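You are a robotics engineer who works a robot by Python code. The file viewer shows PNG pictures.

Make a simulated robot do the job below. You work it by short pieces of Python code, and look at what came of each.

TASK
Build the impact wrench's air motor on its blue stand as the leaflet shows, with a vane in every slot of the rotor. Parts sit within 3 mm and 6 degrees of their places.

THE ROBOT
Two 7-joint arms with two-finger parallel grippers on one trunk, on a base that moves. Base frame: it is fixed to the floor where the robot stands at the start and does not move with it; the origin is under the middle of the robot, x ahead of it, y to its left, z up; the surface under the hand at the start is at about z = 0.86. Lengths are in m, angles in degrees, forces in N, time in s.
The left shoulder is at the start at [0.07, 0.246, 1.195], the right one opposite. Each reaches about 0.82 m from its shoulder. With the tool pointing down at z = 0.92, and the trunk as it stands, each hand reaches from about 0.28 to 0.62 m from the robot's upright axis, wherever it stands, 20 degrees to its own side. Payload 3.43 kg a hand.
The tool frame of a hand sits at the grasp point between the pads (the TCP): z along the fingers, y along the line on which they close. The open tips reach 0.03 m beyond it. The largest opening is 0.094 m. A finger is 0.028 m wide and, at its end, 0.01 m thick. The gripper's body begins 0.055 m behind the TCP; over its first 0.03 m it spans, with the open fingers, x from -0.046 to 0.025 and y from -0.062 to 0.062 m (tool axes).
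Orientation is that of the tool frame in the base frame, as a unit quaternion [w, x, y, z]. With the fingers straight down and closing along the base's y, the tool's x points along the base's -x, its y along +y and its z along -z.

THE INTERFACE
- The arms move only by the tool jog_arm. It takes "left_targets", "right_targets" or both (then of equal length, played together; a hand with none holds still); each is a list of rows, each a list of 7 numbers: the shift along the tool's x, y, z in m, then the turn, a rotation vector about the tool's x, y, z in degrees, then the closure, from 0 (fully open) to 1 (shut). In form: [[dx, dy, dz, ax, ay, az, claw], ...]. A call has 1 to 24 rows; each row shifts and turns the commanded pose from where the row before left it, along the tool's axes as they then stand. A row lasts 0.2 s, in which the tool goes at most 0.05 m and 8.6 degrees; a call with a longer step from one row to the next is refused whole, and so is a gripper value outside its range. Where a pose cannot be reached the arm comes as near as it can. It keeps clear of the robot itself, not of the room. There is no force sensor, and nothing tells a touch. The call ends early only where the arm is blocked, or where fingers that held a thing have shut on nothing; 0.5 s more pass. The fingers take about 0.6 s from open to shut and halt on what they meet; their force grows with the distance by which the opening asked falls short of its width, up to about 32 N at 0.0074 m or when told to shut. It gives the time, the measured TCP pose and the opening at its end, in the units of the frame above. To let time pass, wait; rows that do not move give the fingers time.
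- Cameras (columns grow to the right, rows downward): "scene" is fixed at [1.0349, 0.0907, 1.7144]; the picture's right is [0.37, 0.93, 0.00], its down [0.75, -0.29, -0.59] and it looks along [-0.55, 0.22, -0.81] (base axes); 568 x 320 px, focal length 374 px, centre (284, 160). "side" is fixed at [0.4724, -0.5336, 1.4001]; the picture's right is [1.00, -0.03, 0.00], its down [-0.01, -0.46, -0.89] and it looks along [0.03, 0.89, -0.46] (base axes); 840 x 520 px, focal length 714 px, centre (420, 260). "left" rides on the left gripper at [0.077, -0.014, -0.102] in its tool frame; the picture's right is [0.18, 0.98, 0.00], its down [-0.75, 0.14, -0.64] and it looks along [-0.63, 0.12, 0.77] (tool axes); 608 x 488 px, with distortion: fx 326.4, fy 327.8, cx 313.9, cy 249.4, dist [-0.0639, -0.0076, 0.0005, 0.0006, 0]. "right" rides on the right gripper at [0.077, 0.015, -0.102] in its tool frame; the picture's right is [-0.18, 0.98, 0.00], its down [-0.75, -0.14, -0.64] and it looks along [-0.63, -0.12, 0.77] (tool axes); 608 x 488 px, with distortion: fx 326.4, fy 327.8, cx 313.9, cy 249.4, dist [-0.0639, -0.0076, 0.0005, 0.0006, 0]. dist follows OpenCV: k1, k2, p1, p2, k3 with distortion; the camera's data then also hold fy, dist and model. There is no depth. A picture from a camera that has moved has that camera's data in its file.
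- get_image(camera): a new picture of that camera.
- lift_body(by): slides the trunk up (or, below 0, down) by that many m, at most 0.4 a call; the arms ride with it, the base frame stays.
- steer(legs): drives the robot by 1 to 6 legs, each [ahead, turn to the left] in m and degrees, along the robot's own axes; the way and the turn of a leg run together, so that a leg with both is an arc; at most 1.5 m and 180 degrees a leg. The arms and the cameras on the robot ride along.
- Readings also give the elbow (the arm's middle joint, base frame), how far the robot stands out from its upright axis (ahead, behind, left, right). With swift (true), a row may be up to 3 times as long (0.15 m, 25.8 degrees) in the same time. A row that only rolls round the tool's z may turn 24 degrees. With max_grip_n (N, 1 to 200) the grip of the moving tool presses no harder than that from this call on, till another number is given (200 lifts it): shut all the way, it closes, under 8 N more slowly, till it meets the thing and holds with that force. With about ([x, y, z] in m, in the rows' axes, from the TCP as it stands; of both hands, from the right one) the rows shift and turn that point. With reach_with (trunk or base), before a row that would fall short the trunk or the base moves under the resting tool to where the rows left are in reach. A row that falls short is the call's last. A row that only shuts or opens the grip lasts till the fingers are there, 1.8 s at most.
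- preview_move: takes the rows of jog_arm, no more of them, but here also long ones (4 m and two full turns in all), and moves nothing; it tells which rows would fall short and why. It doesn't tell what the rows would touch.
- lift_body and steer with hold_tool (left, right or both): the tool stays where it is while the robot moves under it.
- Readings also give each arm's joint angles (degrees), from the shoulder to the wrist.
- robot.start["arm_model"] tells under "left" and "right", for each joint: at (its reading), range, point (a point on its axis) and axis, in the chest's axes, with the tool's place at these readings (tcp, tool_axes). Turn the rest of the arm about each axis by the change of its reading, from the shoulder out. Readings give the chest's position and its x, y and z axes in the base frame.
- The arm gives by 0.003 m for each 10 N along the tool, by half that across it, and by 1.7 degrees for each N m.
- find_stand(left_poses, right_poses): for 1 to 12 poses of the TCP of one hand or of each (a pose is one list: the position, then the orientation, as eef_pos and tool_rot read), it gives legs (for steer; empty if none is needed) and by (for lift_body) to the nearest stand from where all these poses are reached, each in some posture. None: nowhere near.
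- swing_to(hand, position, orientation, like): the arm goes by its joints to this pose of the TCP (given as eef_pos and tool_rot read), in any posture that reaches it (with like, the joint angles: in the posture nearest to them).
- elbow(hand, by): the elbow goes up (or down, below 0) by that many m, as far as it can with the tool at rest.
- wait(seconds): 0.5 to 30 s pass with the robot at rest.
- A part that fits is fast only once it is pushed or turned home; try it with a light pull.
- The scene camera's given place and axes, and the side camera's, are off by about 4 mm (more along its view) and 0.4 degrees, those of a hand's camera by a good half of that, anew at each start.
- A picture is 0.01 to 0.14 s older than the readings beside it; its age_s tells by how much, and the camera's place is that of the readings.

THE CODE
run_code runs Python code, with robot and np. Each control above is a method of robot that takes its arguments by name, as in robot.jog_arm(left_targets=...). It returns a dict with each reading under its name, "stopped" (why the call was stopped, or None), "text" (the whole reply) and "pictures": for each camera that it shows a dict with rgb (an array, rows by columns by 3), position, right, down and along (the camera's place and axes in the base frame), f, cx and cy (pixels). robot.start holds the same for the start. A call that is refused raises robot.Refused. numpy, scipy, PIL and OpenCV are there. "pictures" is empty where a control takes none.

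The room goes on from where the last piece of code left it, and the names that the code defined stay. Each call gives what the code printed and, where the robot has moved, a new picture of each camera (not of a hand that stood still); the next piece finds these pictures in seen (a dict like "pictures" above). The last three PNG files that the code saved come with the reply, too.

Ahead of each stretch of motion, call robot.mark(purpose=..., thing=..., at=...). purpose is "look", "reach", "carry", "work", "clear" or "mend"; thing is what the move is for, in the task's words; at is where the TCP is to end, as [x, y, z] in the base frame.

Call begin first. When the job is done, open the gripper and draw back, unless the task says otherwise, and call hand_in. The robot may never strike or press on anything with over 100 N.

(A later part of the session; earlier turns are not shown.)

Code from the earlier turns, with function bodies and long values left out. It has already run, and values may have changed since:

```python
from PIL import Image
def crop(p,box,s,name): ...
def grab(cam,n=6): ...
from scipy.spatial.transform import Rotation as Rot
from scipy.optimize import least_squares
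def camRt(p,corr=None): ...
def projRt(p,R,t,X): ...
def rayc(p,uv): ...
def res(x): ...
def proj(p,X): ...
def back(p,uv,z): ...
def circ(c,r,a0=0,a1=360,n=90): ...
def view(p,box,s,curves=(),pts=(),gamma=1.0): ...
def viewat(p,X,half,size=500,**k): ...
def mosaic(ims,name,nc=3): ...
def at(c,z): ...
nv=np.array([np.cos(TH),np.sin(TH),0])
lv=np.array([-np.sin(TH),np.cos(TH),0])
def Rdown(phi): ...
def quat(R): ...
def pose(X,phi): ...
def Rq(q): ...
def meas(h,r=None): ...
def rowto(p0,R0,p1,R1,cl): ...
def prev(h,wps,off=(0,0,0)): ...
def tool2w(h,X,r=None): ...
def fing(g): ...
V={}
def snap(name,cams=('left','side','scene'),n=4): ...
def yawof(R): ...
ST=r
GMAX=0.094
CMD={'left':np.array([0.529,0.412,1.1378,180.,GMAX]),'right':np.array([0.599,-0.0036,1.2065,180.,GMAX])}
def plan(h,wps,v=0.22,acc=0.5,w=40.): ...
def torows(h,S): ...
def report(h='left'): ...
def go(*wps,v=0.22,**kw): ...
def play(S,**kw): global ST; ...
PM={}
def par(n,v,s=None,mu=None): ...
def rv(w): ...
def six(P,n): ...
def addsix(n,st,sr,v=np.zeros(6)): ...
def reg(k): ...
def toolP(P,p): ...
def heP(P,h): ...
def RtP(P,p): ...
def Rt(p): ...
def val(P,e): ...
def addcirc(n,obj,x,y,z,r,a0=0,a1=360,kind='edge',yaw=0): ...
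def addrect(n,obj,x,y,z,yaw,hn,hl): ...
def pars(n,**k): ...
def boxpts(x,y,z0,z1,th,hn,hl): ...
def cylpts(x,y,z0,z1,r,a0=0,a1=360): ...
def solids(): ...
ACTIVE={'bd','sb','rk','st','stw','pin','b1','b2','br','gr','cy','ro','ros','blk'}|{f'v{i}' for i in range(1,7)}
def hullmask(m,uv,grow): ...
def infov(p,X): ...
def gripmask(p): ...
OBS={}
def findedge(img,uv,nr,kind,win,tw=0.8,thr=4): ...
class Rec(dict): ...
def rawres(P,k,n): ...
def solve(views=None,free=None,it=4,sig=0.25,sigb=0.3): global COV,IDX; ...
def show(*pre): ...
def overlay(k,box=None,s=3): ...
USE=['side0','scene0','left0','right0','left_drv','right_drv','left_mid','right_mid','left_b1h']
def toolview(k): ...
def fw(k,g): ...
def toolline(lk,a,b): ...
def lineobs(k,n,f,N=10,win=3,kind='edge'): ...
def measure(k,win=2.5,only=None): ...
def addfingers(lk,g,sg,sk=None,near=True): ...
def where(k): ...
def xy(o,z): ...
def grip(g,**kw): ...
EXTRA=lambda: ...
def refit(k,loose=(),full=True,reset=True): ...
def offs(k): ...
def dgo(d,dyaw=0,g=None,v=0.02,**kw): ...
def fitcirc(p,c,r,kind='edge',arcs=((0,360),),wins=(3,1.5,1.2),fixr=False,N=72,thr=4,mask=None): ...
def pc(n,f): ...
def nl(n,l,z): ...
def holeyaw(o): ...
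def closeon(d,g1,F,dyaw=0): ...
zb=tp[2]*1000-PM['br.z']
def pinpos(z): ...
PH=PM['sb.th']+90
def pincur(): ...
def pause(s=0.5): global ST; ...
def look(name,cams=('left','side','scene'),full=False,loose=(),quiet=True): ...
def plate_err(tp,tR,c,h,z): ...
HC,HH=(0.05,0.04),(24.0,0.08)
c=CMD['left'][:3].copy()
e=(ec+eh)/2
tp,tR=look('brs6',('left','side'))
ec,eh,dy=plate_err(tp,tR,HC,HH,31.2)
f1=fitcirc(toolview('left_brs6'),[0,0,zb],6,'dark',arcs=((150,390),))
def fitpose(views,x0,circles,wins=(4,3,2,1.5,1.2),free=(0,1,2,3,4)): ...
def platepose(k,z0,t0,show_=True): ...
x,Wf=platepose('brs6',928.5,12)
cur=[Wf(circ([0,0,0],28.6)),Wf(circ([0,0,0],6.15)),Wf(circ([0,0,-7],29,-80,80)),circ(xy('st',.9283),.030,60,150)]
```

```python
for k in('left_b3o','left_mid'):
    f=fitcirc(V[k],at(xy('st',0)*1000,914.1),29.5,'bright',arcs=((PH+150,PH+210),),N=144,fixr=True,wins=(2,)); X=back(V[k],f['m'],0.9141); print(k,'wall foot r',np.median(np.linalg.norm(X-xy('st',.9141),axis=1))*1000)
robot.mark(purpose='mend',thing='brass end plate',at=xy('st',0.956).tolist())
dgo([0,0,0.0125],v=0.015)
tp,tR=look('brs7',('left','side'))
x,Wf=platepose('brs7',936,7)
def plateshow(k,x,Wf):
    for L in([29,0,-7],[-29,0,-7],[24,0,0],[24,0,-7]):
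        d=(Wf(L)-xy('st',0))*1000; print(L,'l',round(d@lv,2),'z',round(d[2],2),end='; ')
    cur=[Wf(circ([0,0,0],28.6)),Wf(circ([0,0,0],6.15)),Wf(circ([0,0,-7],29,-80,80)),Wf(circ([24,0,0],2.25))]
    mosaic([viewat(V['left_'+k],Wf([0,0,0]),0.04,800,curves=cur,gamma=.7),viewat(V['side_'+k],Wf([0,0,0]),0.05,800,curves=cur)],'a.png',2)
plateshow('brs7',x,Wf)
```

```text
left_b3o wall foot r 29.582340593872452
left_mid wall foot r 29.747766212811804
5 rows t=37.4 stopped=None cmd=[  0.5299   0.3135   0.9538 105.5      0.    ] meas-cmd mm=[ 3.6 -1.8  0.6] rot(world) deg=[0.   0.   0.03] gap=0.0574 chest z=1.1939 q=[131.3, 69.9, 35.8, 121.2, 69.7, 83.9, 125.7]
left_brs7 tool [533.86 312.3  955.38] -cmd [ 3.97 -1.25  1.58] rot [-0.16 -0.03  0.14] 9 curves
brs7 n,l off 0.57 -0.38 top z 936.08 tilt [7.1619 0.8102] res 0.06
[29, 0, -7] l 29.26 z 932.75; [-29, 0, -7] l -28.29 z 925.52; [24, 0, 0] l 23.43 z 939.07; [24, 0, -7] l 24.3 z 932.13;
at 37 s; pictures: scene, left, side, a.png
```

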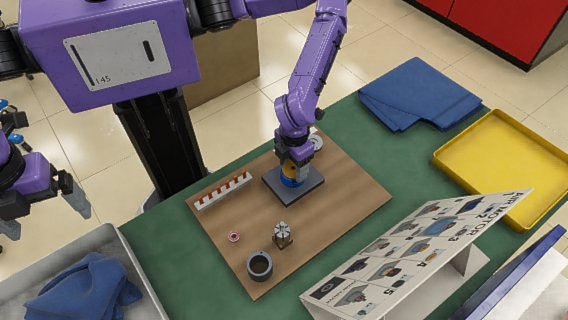

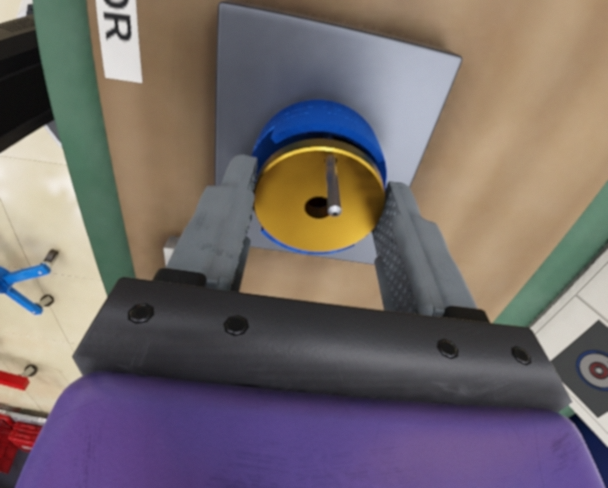

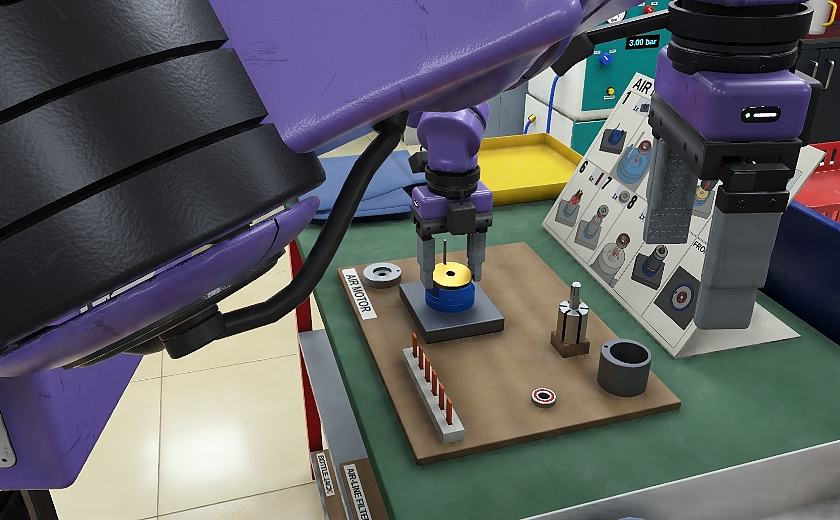

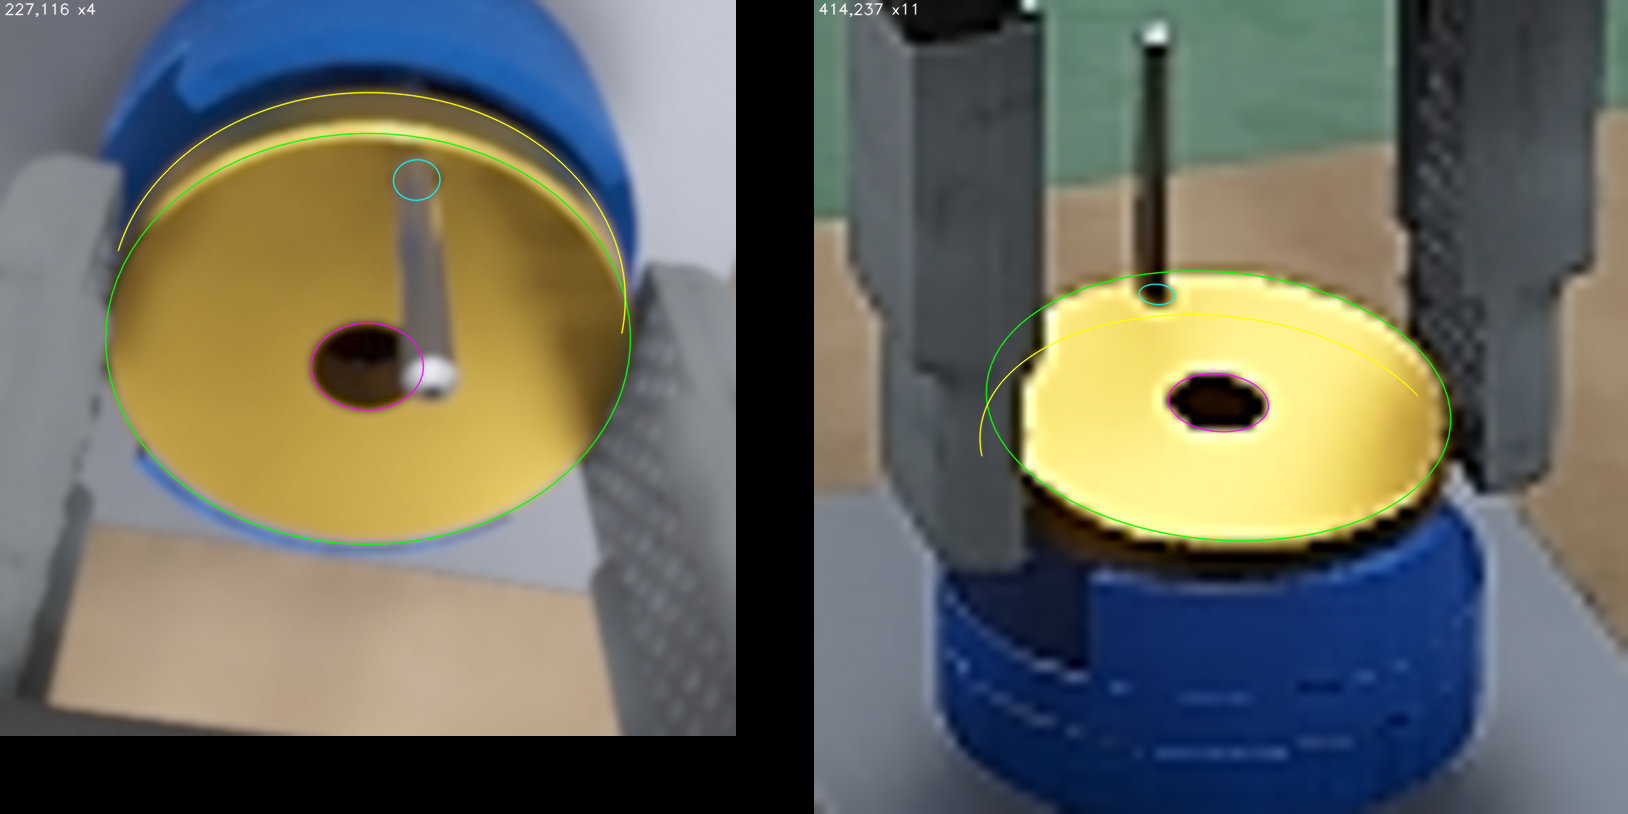

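```python
CMD['left']=np.r_[CMD['left'],0.]
def Rst(s): return Rdown(s[3])@rv([0,s[5] if len(s)>5 else 0,0])
def torows(h,S):
    rows=[]; a=CMD[h]
    for s in S:
        Ra=Rst(a); d=Ra.T@(s[:3]-a[:3]); w=np.degrees(Rot.from_matrix(Ra.T@Rst(s)).as_rotvec())
        rows.append([float(x) for x in(*d,*w,np.clip(1-s[4]/GMAX,0,1))]); a=s
    return rows
def plan(h,wps,v=0.22,acc=0.5,w=40.):
    K=[CMD[h].copy()]; B=[0]; Vs=[v]
    for q in wps:
        s=K[-1].copy()
        if q[0] is not None: s[:3]=q[0]
        if q[1] is not None:
            if np.isscalar(q[1]): s[3]=q[1]
            else: s[3],s[5]=q[1]
        if q[2] is not None: s[4]=q[2]
        K.append(s); B.append(q[3] if len(q)>3 else 0); Vs.append(q[4] if len(q)>4 else v)
    D=[K[0]]; VV=[Vs[1]]
    for i in range(1,len(K)):
        a=D[-1]; b=K[i]
        if i<len(K)-1 and B[i]>0:
            la=np.linalg.norm((b-a)[:3]); lc=np.linalg.norm((K[i+1]-b)[:3])
            e=b+(a-b)*min(1,B[i]/max(la,1e-9)); f=b+(K[i+1]-b)*min(0.5 if i<len(K)-2 and B[i+1]>0 else 1,B[i]/max(lc,1e-9))
            for t in np.linspace(0,1,41)[1:]: D.append(a+(e-a)*t); VV.append(Vs[i])
            for t in np.linspace(0,1,41)[1:]: D.append((1-t)**2*e+2*t*(1-t)*b+t*t*f); VV.append(Vs[i]*(1-t)+Vs[i+1]*t)
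        else:
            for t in np.linspace(0,1,61)[1:]: D.append(a+(b-a)*t); VV.append(Vs[i])
    D=np.array(D); VV=np.array(VV); d=np.diff(D,axis=0)
    ds=np.maximum(np.linalg.norm(d[:,:3],axis=1),np.hypot(d[:,3],d[:,5])*0.22/w)+1e-9
    u=VV.copy(); u[0]=u[-1]=0
    for i in range(1,len(u)): u[i]=min(u[i],np.sqrt(u[i-1]**2+2*acc*ds[i-1]))
    for i in range(len(u)-2,-1,-1): u[i]=min(u[i],np.sqrt(u[i+1]**2+2*acc*ds[i]))
    T=np.r_[0,np.cumsum(2*ds/(u[1:]+u[:-1]))]; n=max(1,int(np.ceil(T[-1]/0.2-0.05)))
    ts=np.linspace(0,T[-1],n+1)[1:]
    return np.stack([np.interp(ts,T,D[:,j]) for j in range(6)],-1)
def report(h='left'):
    p,R=meas(h); c=CMD[h]
    print(f"t={ST['clock']} stop={ST['stopped']} cmd={c} meas-cmd={np.round((p-c[:3])*1000,1)} {np.round(np.degrees(Rot.from_matrix(R@Rst(c).T).as_rotvec()),2)} gap={ST[h+'_finger_gap']} q={ST[h+'_joint angles']}")
def where(k):
    p=V[k]; tp,tR=toolP(PM,p); c=p['cmd']
    print(k,'tool',np.round(tp*1000,2),'-cmd',np.round((tp-c[:3])*1000,2),'rot',np.round(np.degrees(Rot.from_matrix(tR@Rst(c).T).as_rotvec()),2))
    return tp,tR
mid=Wf([0,0,-3.5]); mt=(mid-tp)@tR; print('plate centre in tool',mt*1000)
c0=CMD['left'].copy(); piv=c0[:3]+Rst(c0)@mt; e=xy('st',mid[2]+0.002)-0.0001*lv-mid; print(e*1000)
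S=[]
for t in np.linspace(0,1,13)[1:]:
    s=c0.copy(); s[5]=-8*t; s[:3]=piv+e*min(1,3*t)-Rst(s)@mt; S.append(s)
play(np.array(S),max_grip_n=200)
tp,tR=look('brs8',('left','side'))
x,Wf=platepose('brs8',938,-0.8); plateshow('brs8',x,Wf)
```

```text
plate centre in tool [ 0.4631  0.0253 22.7716]
[-0.4612 -0.2836  2.    ]
12 rows t=40.3 stop=None cmd=[  0.5286   0.3163   0.9556 105.5      0.      -8.    ] meas-cmd=[ 3.5 -1.6  1.4] [-0.19  0.06 -0.28] gap=0.0574 q=[132.6, 77.9, 35.7, 121.5, 72.5, 81.4, 120.0]
left_brs8 tool [532.34 315.46 957.46] -cmd [ 3.76 -0.86  1.81] rot [-0.24  0.14 -0.22] 8 curves
brs8 n,l off -0.14 0.39 top z 938.38 tilt [-0.6859  0.5904] res 0.06
[29, 0, -7] l 29.3 z 931.04; [-29, 0, -7] l -28.69 z 931.73; [24, 0, 0] l 24.39 z 938.1; [24, 0, -7] l 24.3 z 931.1;
at 40 s; pictures: scene, left, side, a.png
```

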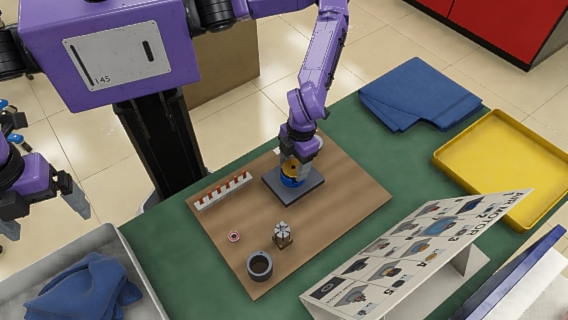

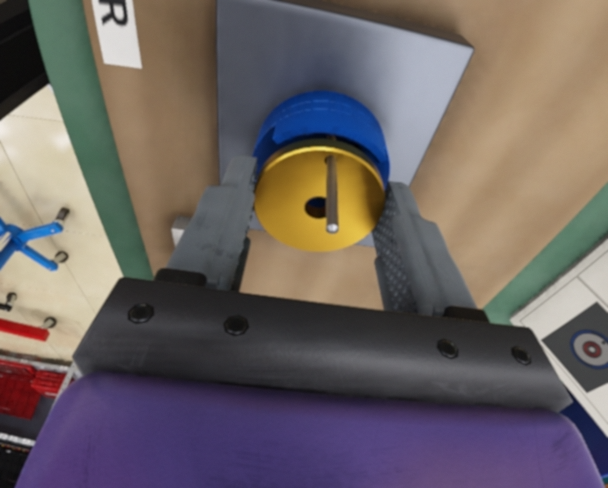

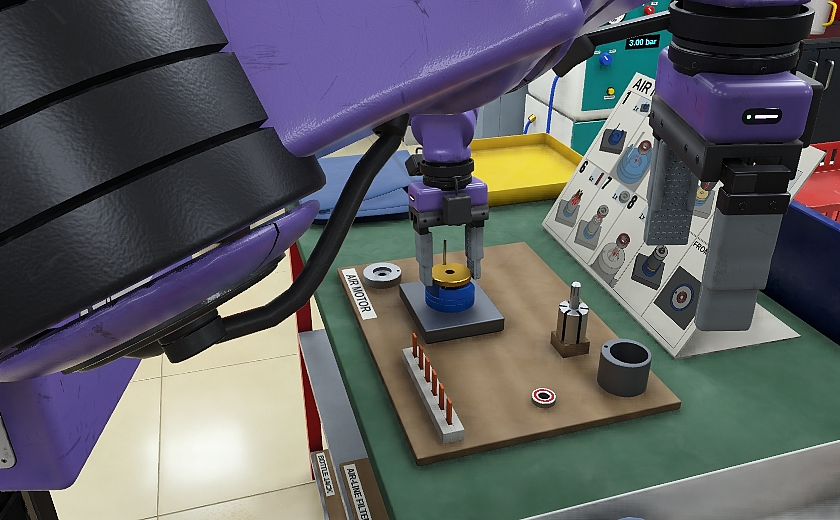

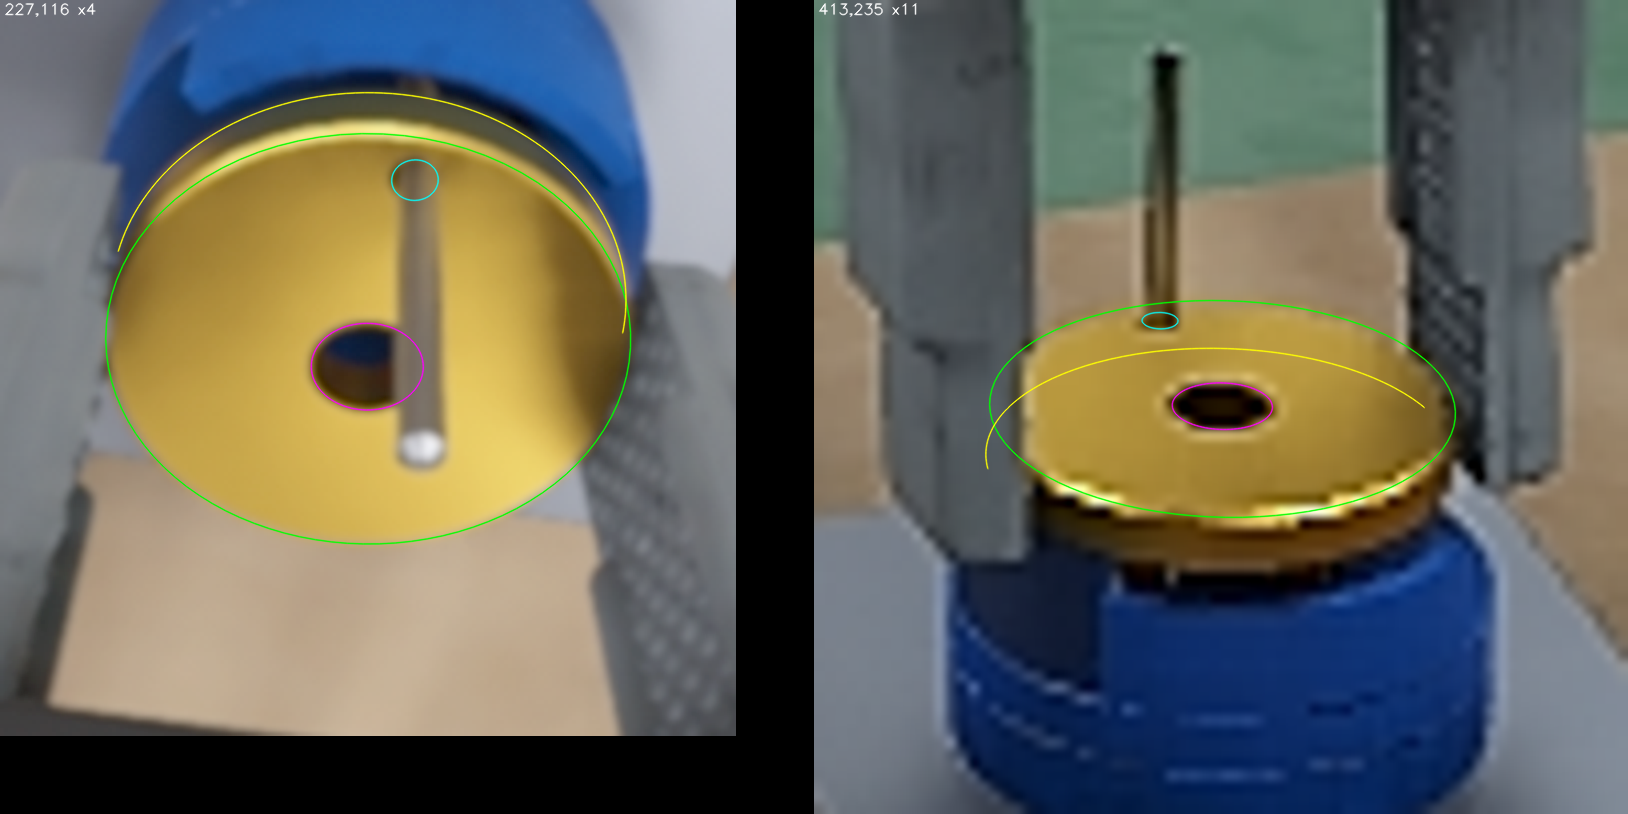

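```python
c=CMD['left'][:3].copy(); e=(-0.45*lv+0.15*nv)/1000
go((c+e+[0,0,-0.0008],None,None),(c+e+[0,0,-0.006],None,None),v=0.006)
tp,tR=look('brs9',('left','side'))
x,Wf=platepose('brs9',932.5,-0.7); plateshow('brs9',x,Wf)
```

```text
6 rows t=41.8 stop=None cmd=[  0.5288   0.3159   0.9496 105.5      0.      -8.    ] meas-cmd=[ 3.8 -0.   2. ] [-0.17 -0.09 -0.18] gap=0.0574 q=[131.9, 77.6, 35.5, 121.5, 72.4, 80.3, 120.6]
left_brs9 tool [532.34 315.52 952.48] -cmd [ 3.5  -0.41  2.84] rot [-0.29  0.08 -0.15] 9 curves
brs9 n,l off -0.13 0.44 top z 933.43 tilt [-0.0476  0.4473] res 0.1
[29, 0, -7] l 29.44 z 926.41; [-29, 0, -7] l -28.56 z 926.46; [24, 0, 0] l 24.44 z 933.41; [24, 0, -7] l 24.44 z 926.41;
at 42 s; pictures: scene, left, side, a.png
```

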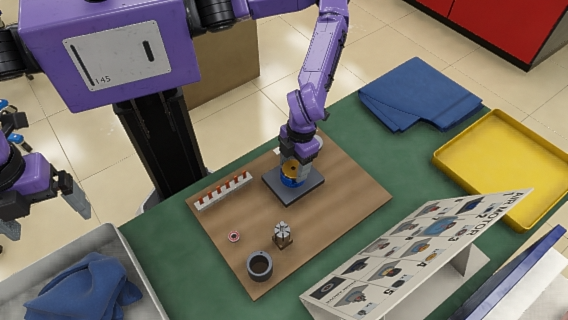

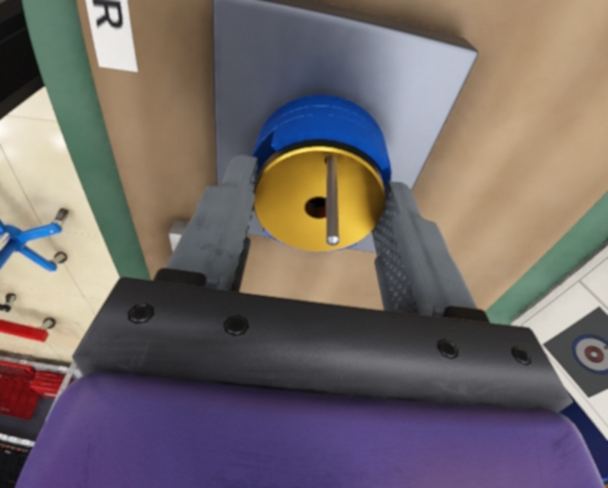

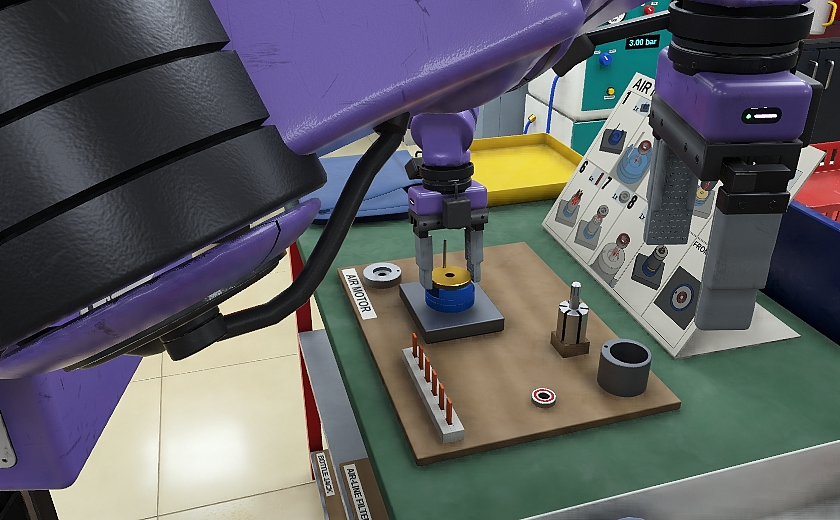

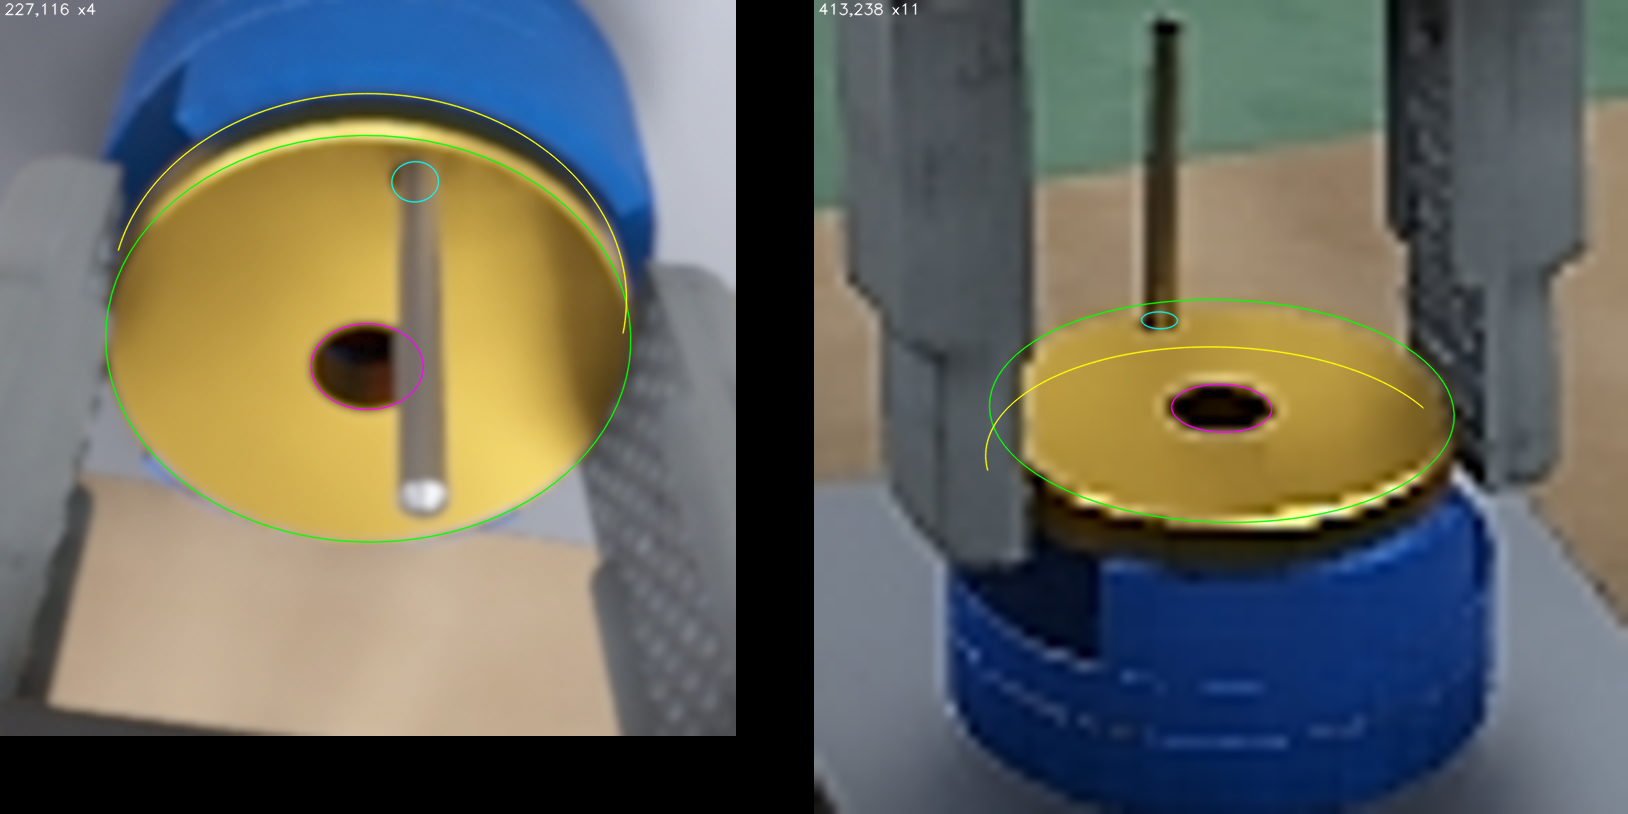

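```python
ims=[]
for k in('brg','brs4','brs5','brs7','brs8','brs9'):
    ims.append(view(V['left_'+k],(316,140,346,172),16,gamma=0.8))
mosaic(ims,'a.png',3)
for k in('brs7','brs8','brs9'):
    tp_,tR_=toolP(PM,V['left_'+k]); f=fitcirc(toolview('left_'+k),[0,0,19.3],6.15,'dark',arcs=((110,380),),fixr=True); X=tp_+tR_@f['c']/1000; d=(X-xy('st',0))*1000; print(k,f['c'],d@nv,d@lv,d[2])
    print({n:round(float(np.median(rawres(PM,kk,n))),2) for kk,n in OBS if kk=='left_'+k})
```

```text
brs7 [ 0.5315  0.0171 19.3   ] 0.5119642668924798 0.1297991786141054 936.0811254983536
{'bd0': -0.19, 'bd2': 0.06, 'lb0': 0.01, 'lb2': -0.19, 'lb3': -0.13, 'sb0': 0.15, 'sb1': 0.01, 'sb2': 0.27, 'sb3': 0.12}
brs8 [ 0.5852 -0.0439 19.3   ] -0.24430592258423775 0.9292045500792481 938.2703179969138
{'bd0': 0.0, 'bd2': 0.2, 'lb0': -0.16, 'lb2': -0.05, 'lb3': -0.42, 'sb0': 0.11, 'sb1': 0.11, 'sb2': 0.41}
brs9 [ 0.5836 -0.0228 19.3   ] -0.18995567894028298 0.9628689150805412 933.2976531875065
{'bd0': -0.16, 'bd2': 0.08, 'lb0': -0.09, 'lb2': -0.14, 'lb3': -0.5, 'sb0': -0.01, 'sb1': -0.03, 'sb2': 0.46, 'sb3': -0.86}
at 42 s; pictures: a.png
```

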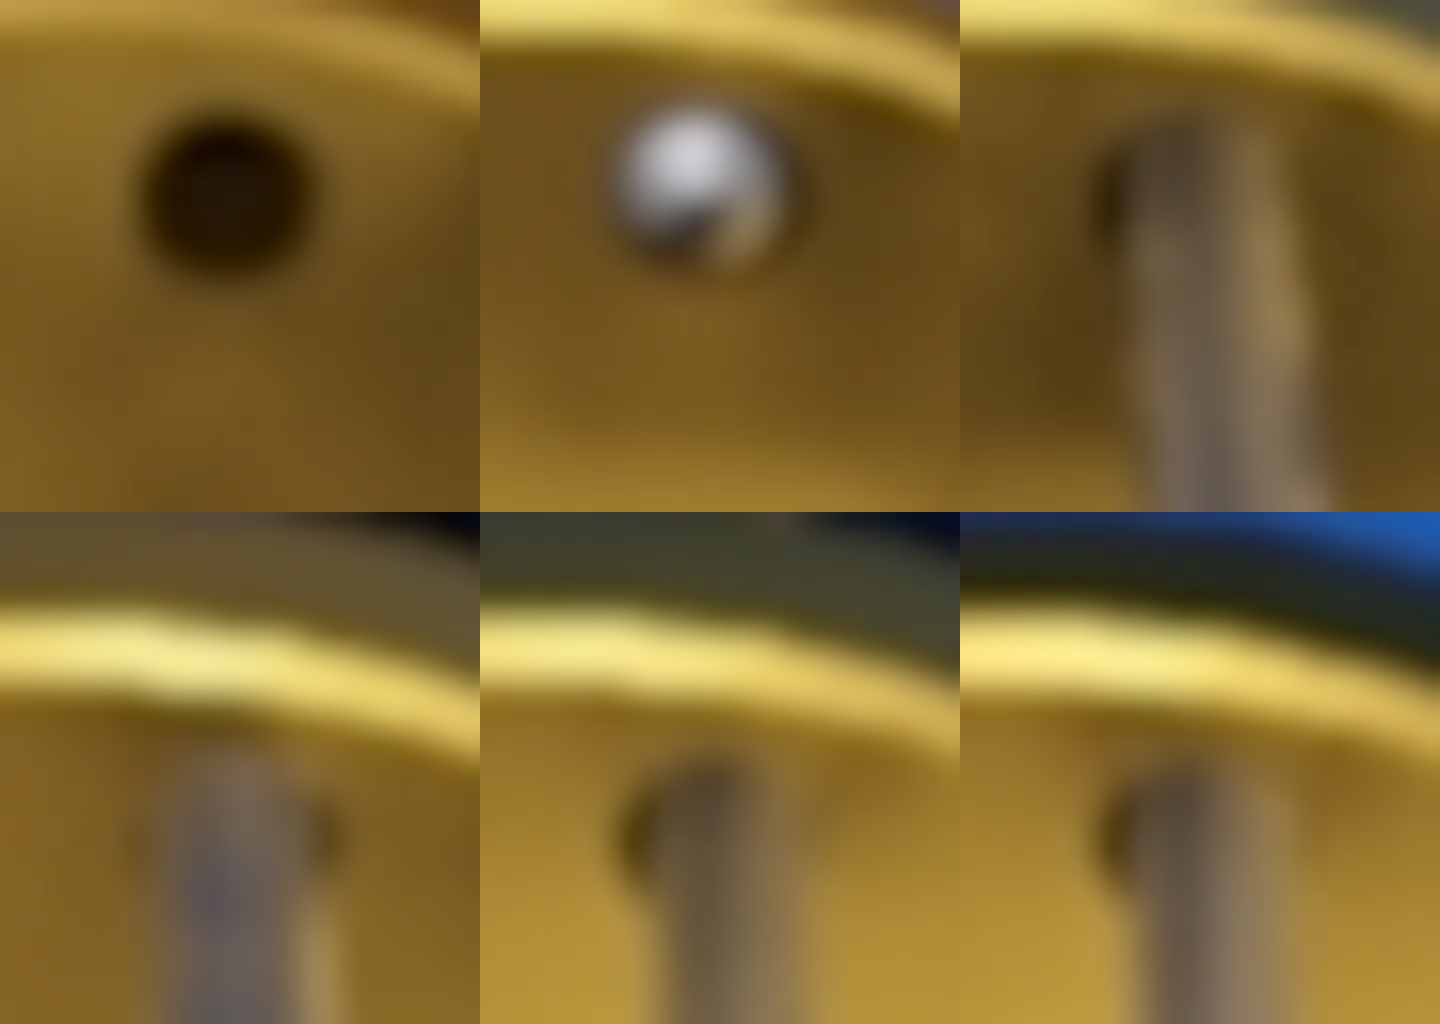

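```python
robot.mark(purpose='carry',thing='brass end plate',at=xy('st',0.9465).tolist())
c=CMD['left'][:3].copy(); e=(0.15*lv+0.5*nv)/1000
go((c+e+[0,0,-0.0003],None,None),(c+e+[0,0,-0.005],None,None),v=0.006)
tp,tR=look('brs10',('left','side'))
x,Wf=platepose('brs10',928,0); plateshow('brs10',x,Wf)
```

```text
5 rows t=43.3 stop=None cmd=[  0.5293   0.3162   0.9446 105.5      0.      -8.    ] meas-cmd=[ 2.2 -1.7 -0.4] [-0.   -0.08 -0.27] gap=0.0574 q=[131.0, 77.2, 35.4, 121.2, 72.4, 79.0, 121.1]
left_brs10 tool [532.44 315.48 946.15] -cmd [ 3.16 -0.73  1.51] rot [-0.16  0.12 -0.22] 10 curves
brs10 n,l off -0.04 0.56 top z 927.22 tilt [-1.1781  0.9157] res 0.07
[29, 0, -7] l 29.41 z 919.63; [-29, 0, -7] l -28.57 z 920.82; [24, 0, 0] l 24.56 z 926.73; [24, 0, -7] l 24.42 z 919.73;
at 43 s; pictures: scene, left, side, a.png
```

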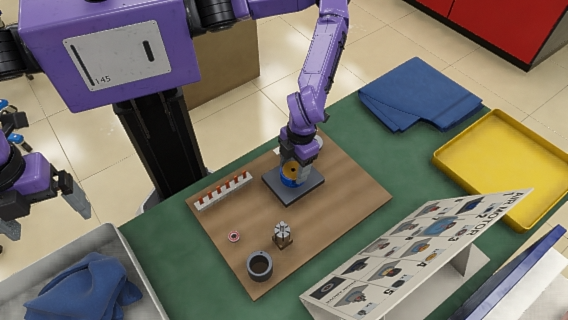

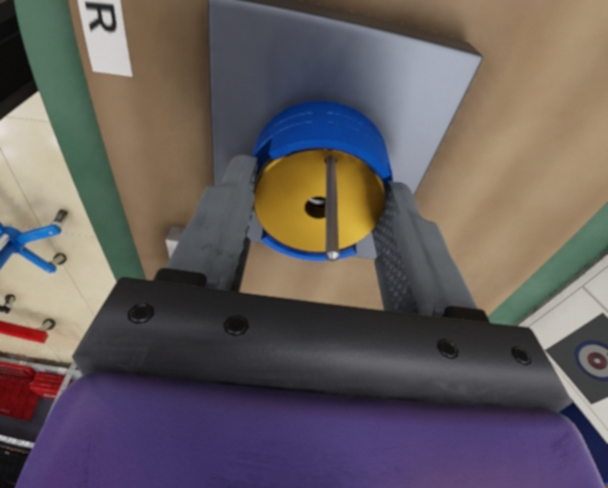

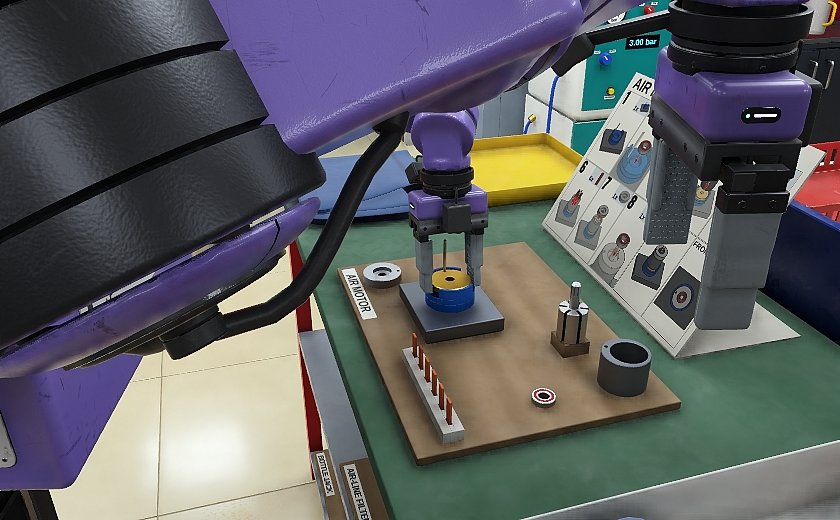

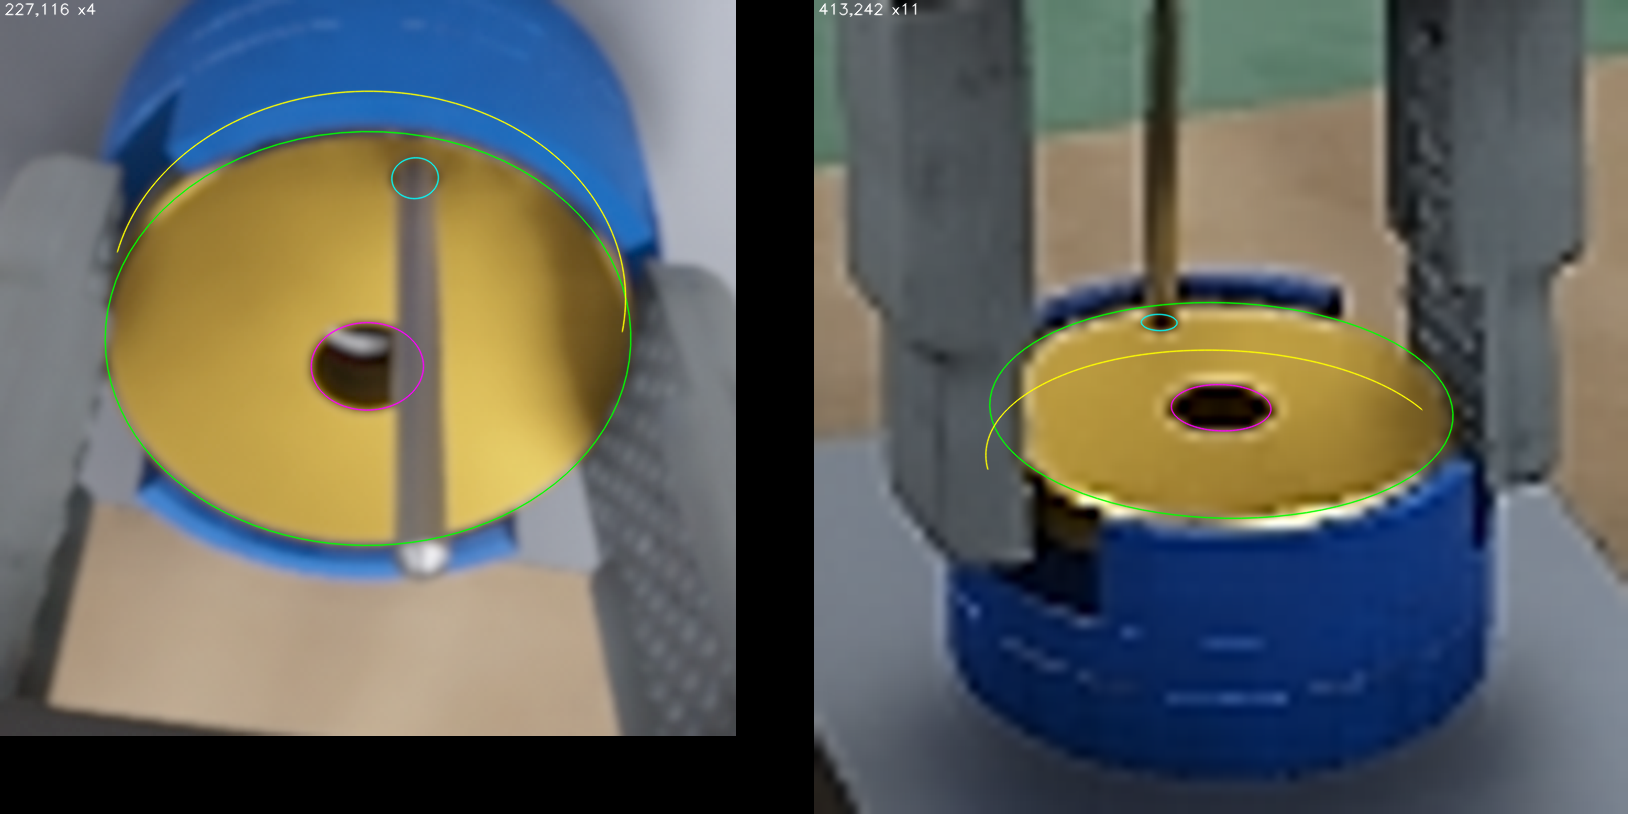

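```python
robot.mark(purpose='clear',thing='brass end plate',at=xy('st',0.9465).tolist())
grip(0.072)
tp,tR=look('bro',('left','side','scene'))
def platepose2(k,z0,t0):
    cs=[[((0,0,0),6.15,'dark',((-10,190),)),((0,0,-0.3),28.6,'edge',((115,245),))],[((0,0,0),6.0,'dark',((0,360),)),((0,0,-0.2),28.4,'bright',((-40,30),))]]
    x,Wf,r=fitpose([V['left_'+k],V['side_'+k]],[*xy('st',0)[:2]*1000,z0,t0,0,PH],cs)
    d=x[:3]-xy('st',0)*1000; print(k,'n,l off',round(d@nv,2),round(d@lv,2),'top z',round(x[2],2),'tilt',x[3:5],'res',round(r,2))
    return x,Wf
x,Wf=platepose2('bro',921.2,0); plateshow('bro',x,Wf)
```

```text
1 rows t=43.9 stop=None cmd=[  0.5293   0.3162   0.9446 105.5      0.072   -8.    ] meas-cmd=[ 2.  -1.4 -0.7] [-0.   -0.08 -0.27] gap=0.0723 q=[130.9, 77.1, 35.3, 121.2, 72.4, 79.0, 121.1]
left_bro tool [532.05 315.82 945.96] -cmd [ 2.77 -0.38  1.32] rot [-0.14  0.12 -0.21] 12 curves
bro n,l off 0.05 0.11 top z 922.42 tilt [-0.1022  0.108 ] res 0.11
[29, 0, -7] l 29.1 z 915.37; [-29, 0, -7] l -28.9 z 915.48; [24, 0, 0] l 24.11 z 922.38; [24, 0, -7] l 24.1 z 915.38;
at 44 s; pictures: scene, left, side, a.png
```

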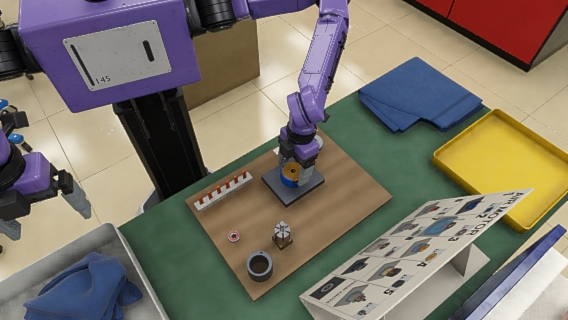

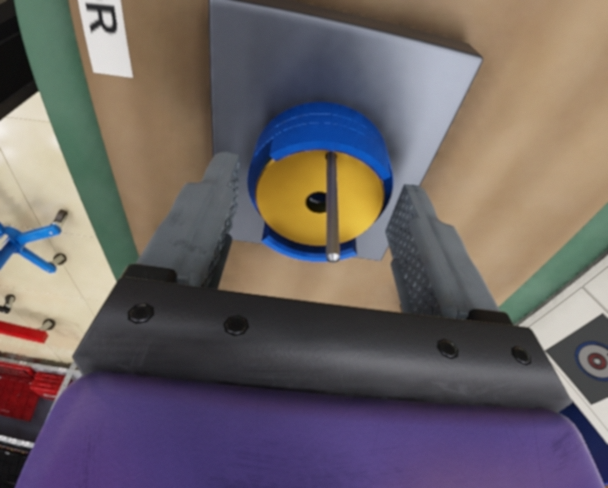

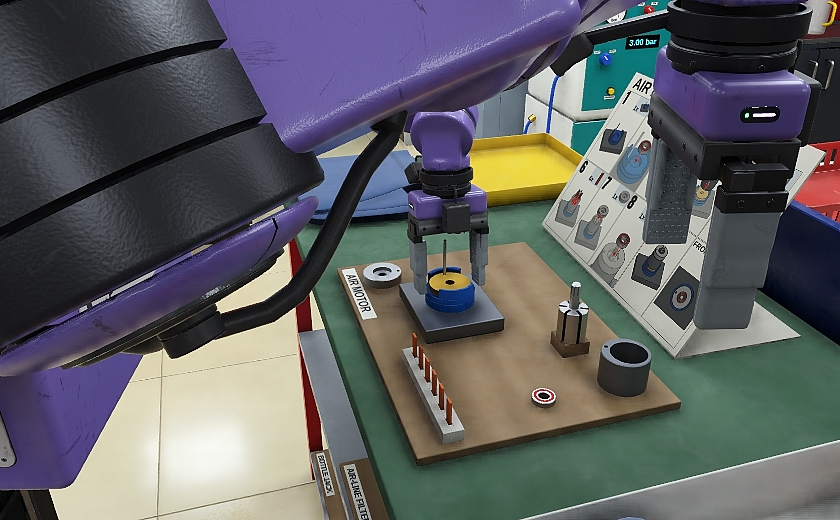

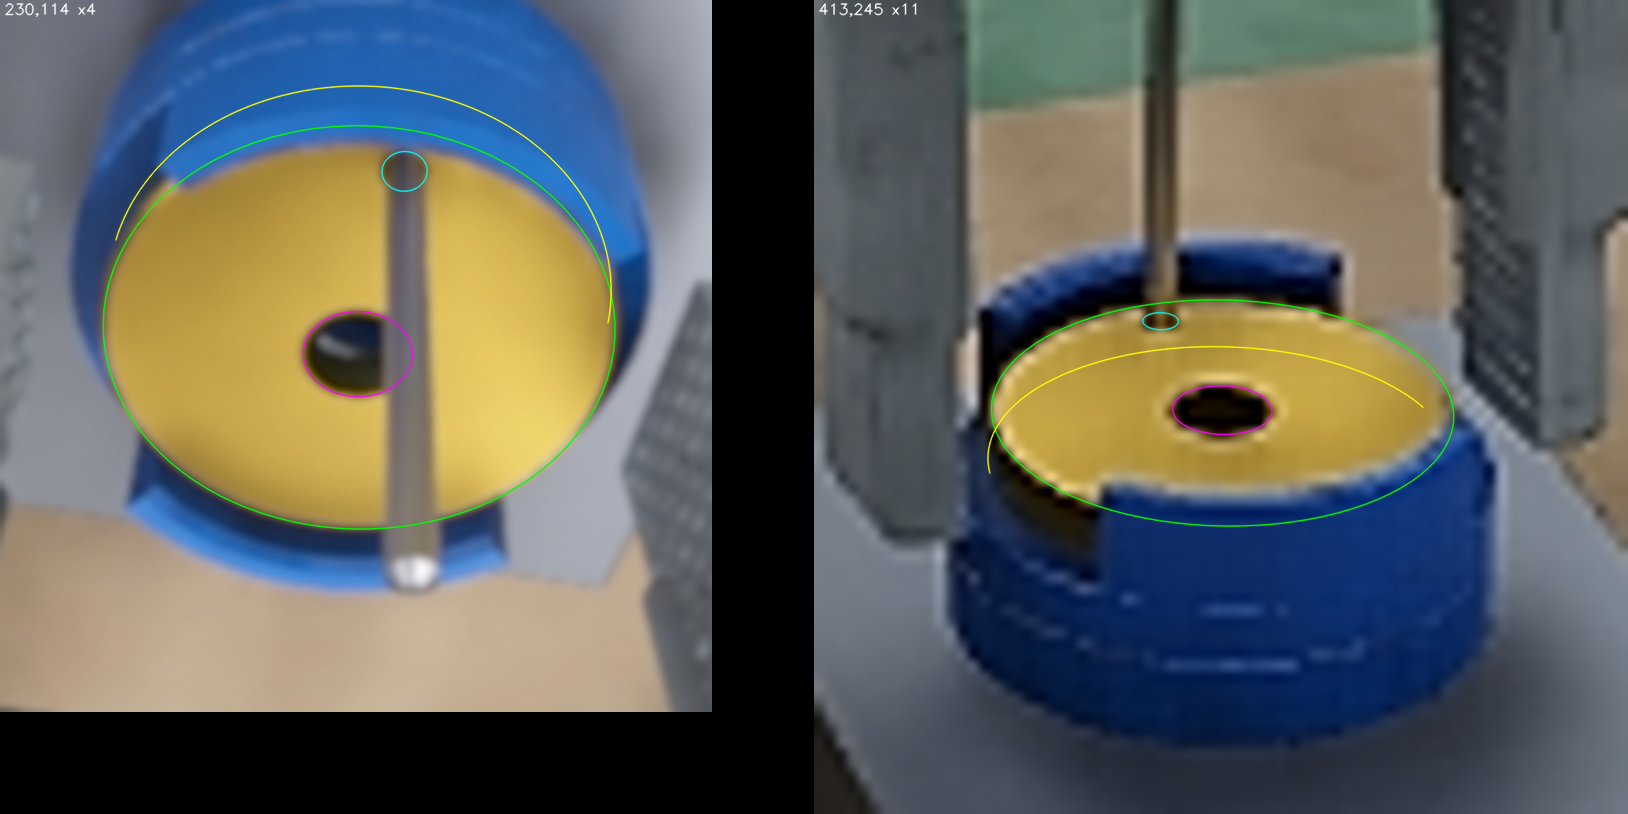

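```python
def drop(*ks):
    for k in ks:
        if k in USE: USE.remove(k)
        for key in [q for q in OBS if q[0]==k]: OBS.pop(key)
drop(*['left_'+k for k in('brs','brs3','brs6','brs7','brs9','brs10','b3i','b3g','brg')])
def cyl_from_holes():
    h=np.array([PM['cy.hx'],PM['cy.hy']]); i=np.array([PM['cy.ix'],PM['cy.iy']]); return h,i
show('cy')
for k in('side0','scene0','right_mid','left_drv'): pc(k,fitcirc(V[k],xy('cy',0)*1000+[0.8,0,PM['cy.z']-0.3],28.4,'edge',wins=(2,1.5,1.2)))
```

```text
cy x=728.50 y=151.70 z=916.39 r=28.70 ri=21.49 ix=732.61 iy=149.42 hx=709.22 hy=162.86 rh=1.93
side0 [729.8  150.39 916.09] r 28.66 res 0.152 n 72
scene0 [730.69 150.81 916.09] r 28.05 res 0.122 n 72
right_mid [729.87 150.48 916.09] r 28.54 res 0.17 n 71
left_drv [727.74 153.36 916.09] r 26.98 res 0.142 n 57
at 44 s; pictures: none, as the robot has not moved
```

```python
par('cy.x',729.9); par('cy.y',150.5); ph=holeyaw('cy'); print(ph)
HELD=[]; OFF=np.array([2.5,-0.8,1.0])/1000
_E0=EXTRA
EXTRA=lambda:_E0()+[('brP',cylpts(PM['st.x'],PM['st.y'],914,922,29)),('cyP',cylpts(PM['st.x'],PM['st.y'],922,965.5,29)),('roP',cylpts(PM['st.x'],PM['st.y'],965,999,6)),('grP',cylpts(PM['st.x'],PM['st.y'],965,979,29))]
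ACTIVE.add('brP')
robot.mark(purpose='reach',thing='cylinder',at=xy('cy',0.916).tolist())
c=CMD['left'][:3].copy()
go((at(c,1.03),(PH+6,0),0.078,0.055,0.12),(xy('cy',1.03)-OFF,(ph,0),0.080,0.035,0.2),(xy('cy',0.957)-OFF,ph,0.080,0,0.08))
tp,tR=look('cyh',loose=('cy.ix','cy.iy','cy.hx','cy.hy'),full=True,quiet=False)
f=fitcirc(V['left_cyh'],xy('cy',0)*1000+[0,0,PM['cy.z']-0.3],28.5,'edge',mask=gripmask(V['left_cyh'])); pc('outer',f); show('cy')
Image.fromarray(overlay('left_cyh',(100,0,560,330),3)).save('a.png')
```

```text
149.13757454735563
14 rows t=47.2 stop=None cmd=[  0.7274   0.1513   0.956  149.1376   0.08     0.    ] meas-cmd=[ 2.9 -0.3  1.4] [-0.19  0.17 -0.24] gap=0.0783 q=[103.6, 20.2, 56.8, 65.2, 90.7, 84.0, 161.6]
{'bd0': (47, 0.09, 0.07), 'bd3': (41, 0.02, 0.08), 'cy_i': (70, -0.07, 0.09), 'cy_h': (10, -0.14, 0.06), 'ro_t': (15, -0.12, 0.1)}
left_cyh tool [730.52 150.77 957.36] -cmd [ 3.12 -0.53  1.36] rot [-0.29 -0.07 -0.23]
 5 curves
outer [729.23 150.92 916.11] r 28.79 res 0.225 n 71
cy x=729.90(20.00) y=150.50(20.00) z=916.41(0.40) r=28.70(20.00) ri=21.60(0.13) ix=732.25(0.36) iy=149.34(0.39) hx=708.97(0.34) hy=162.77(0.37) rh=2.06(0.13)
at 47 s; pictures: scene, left, side, a.png
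```

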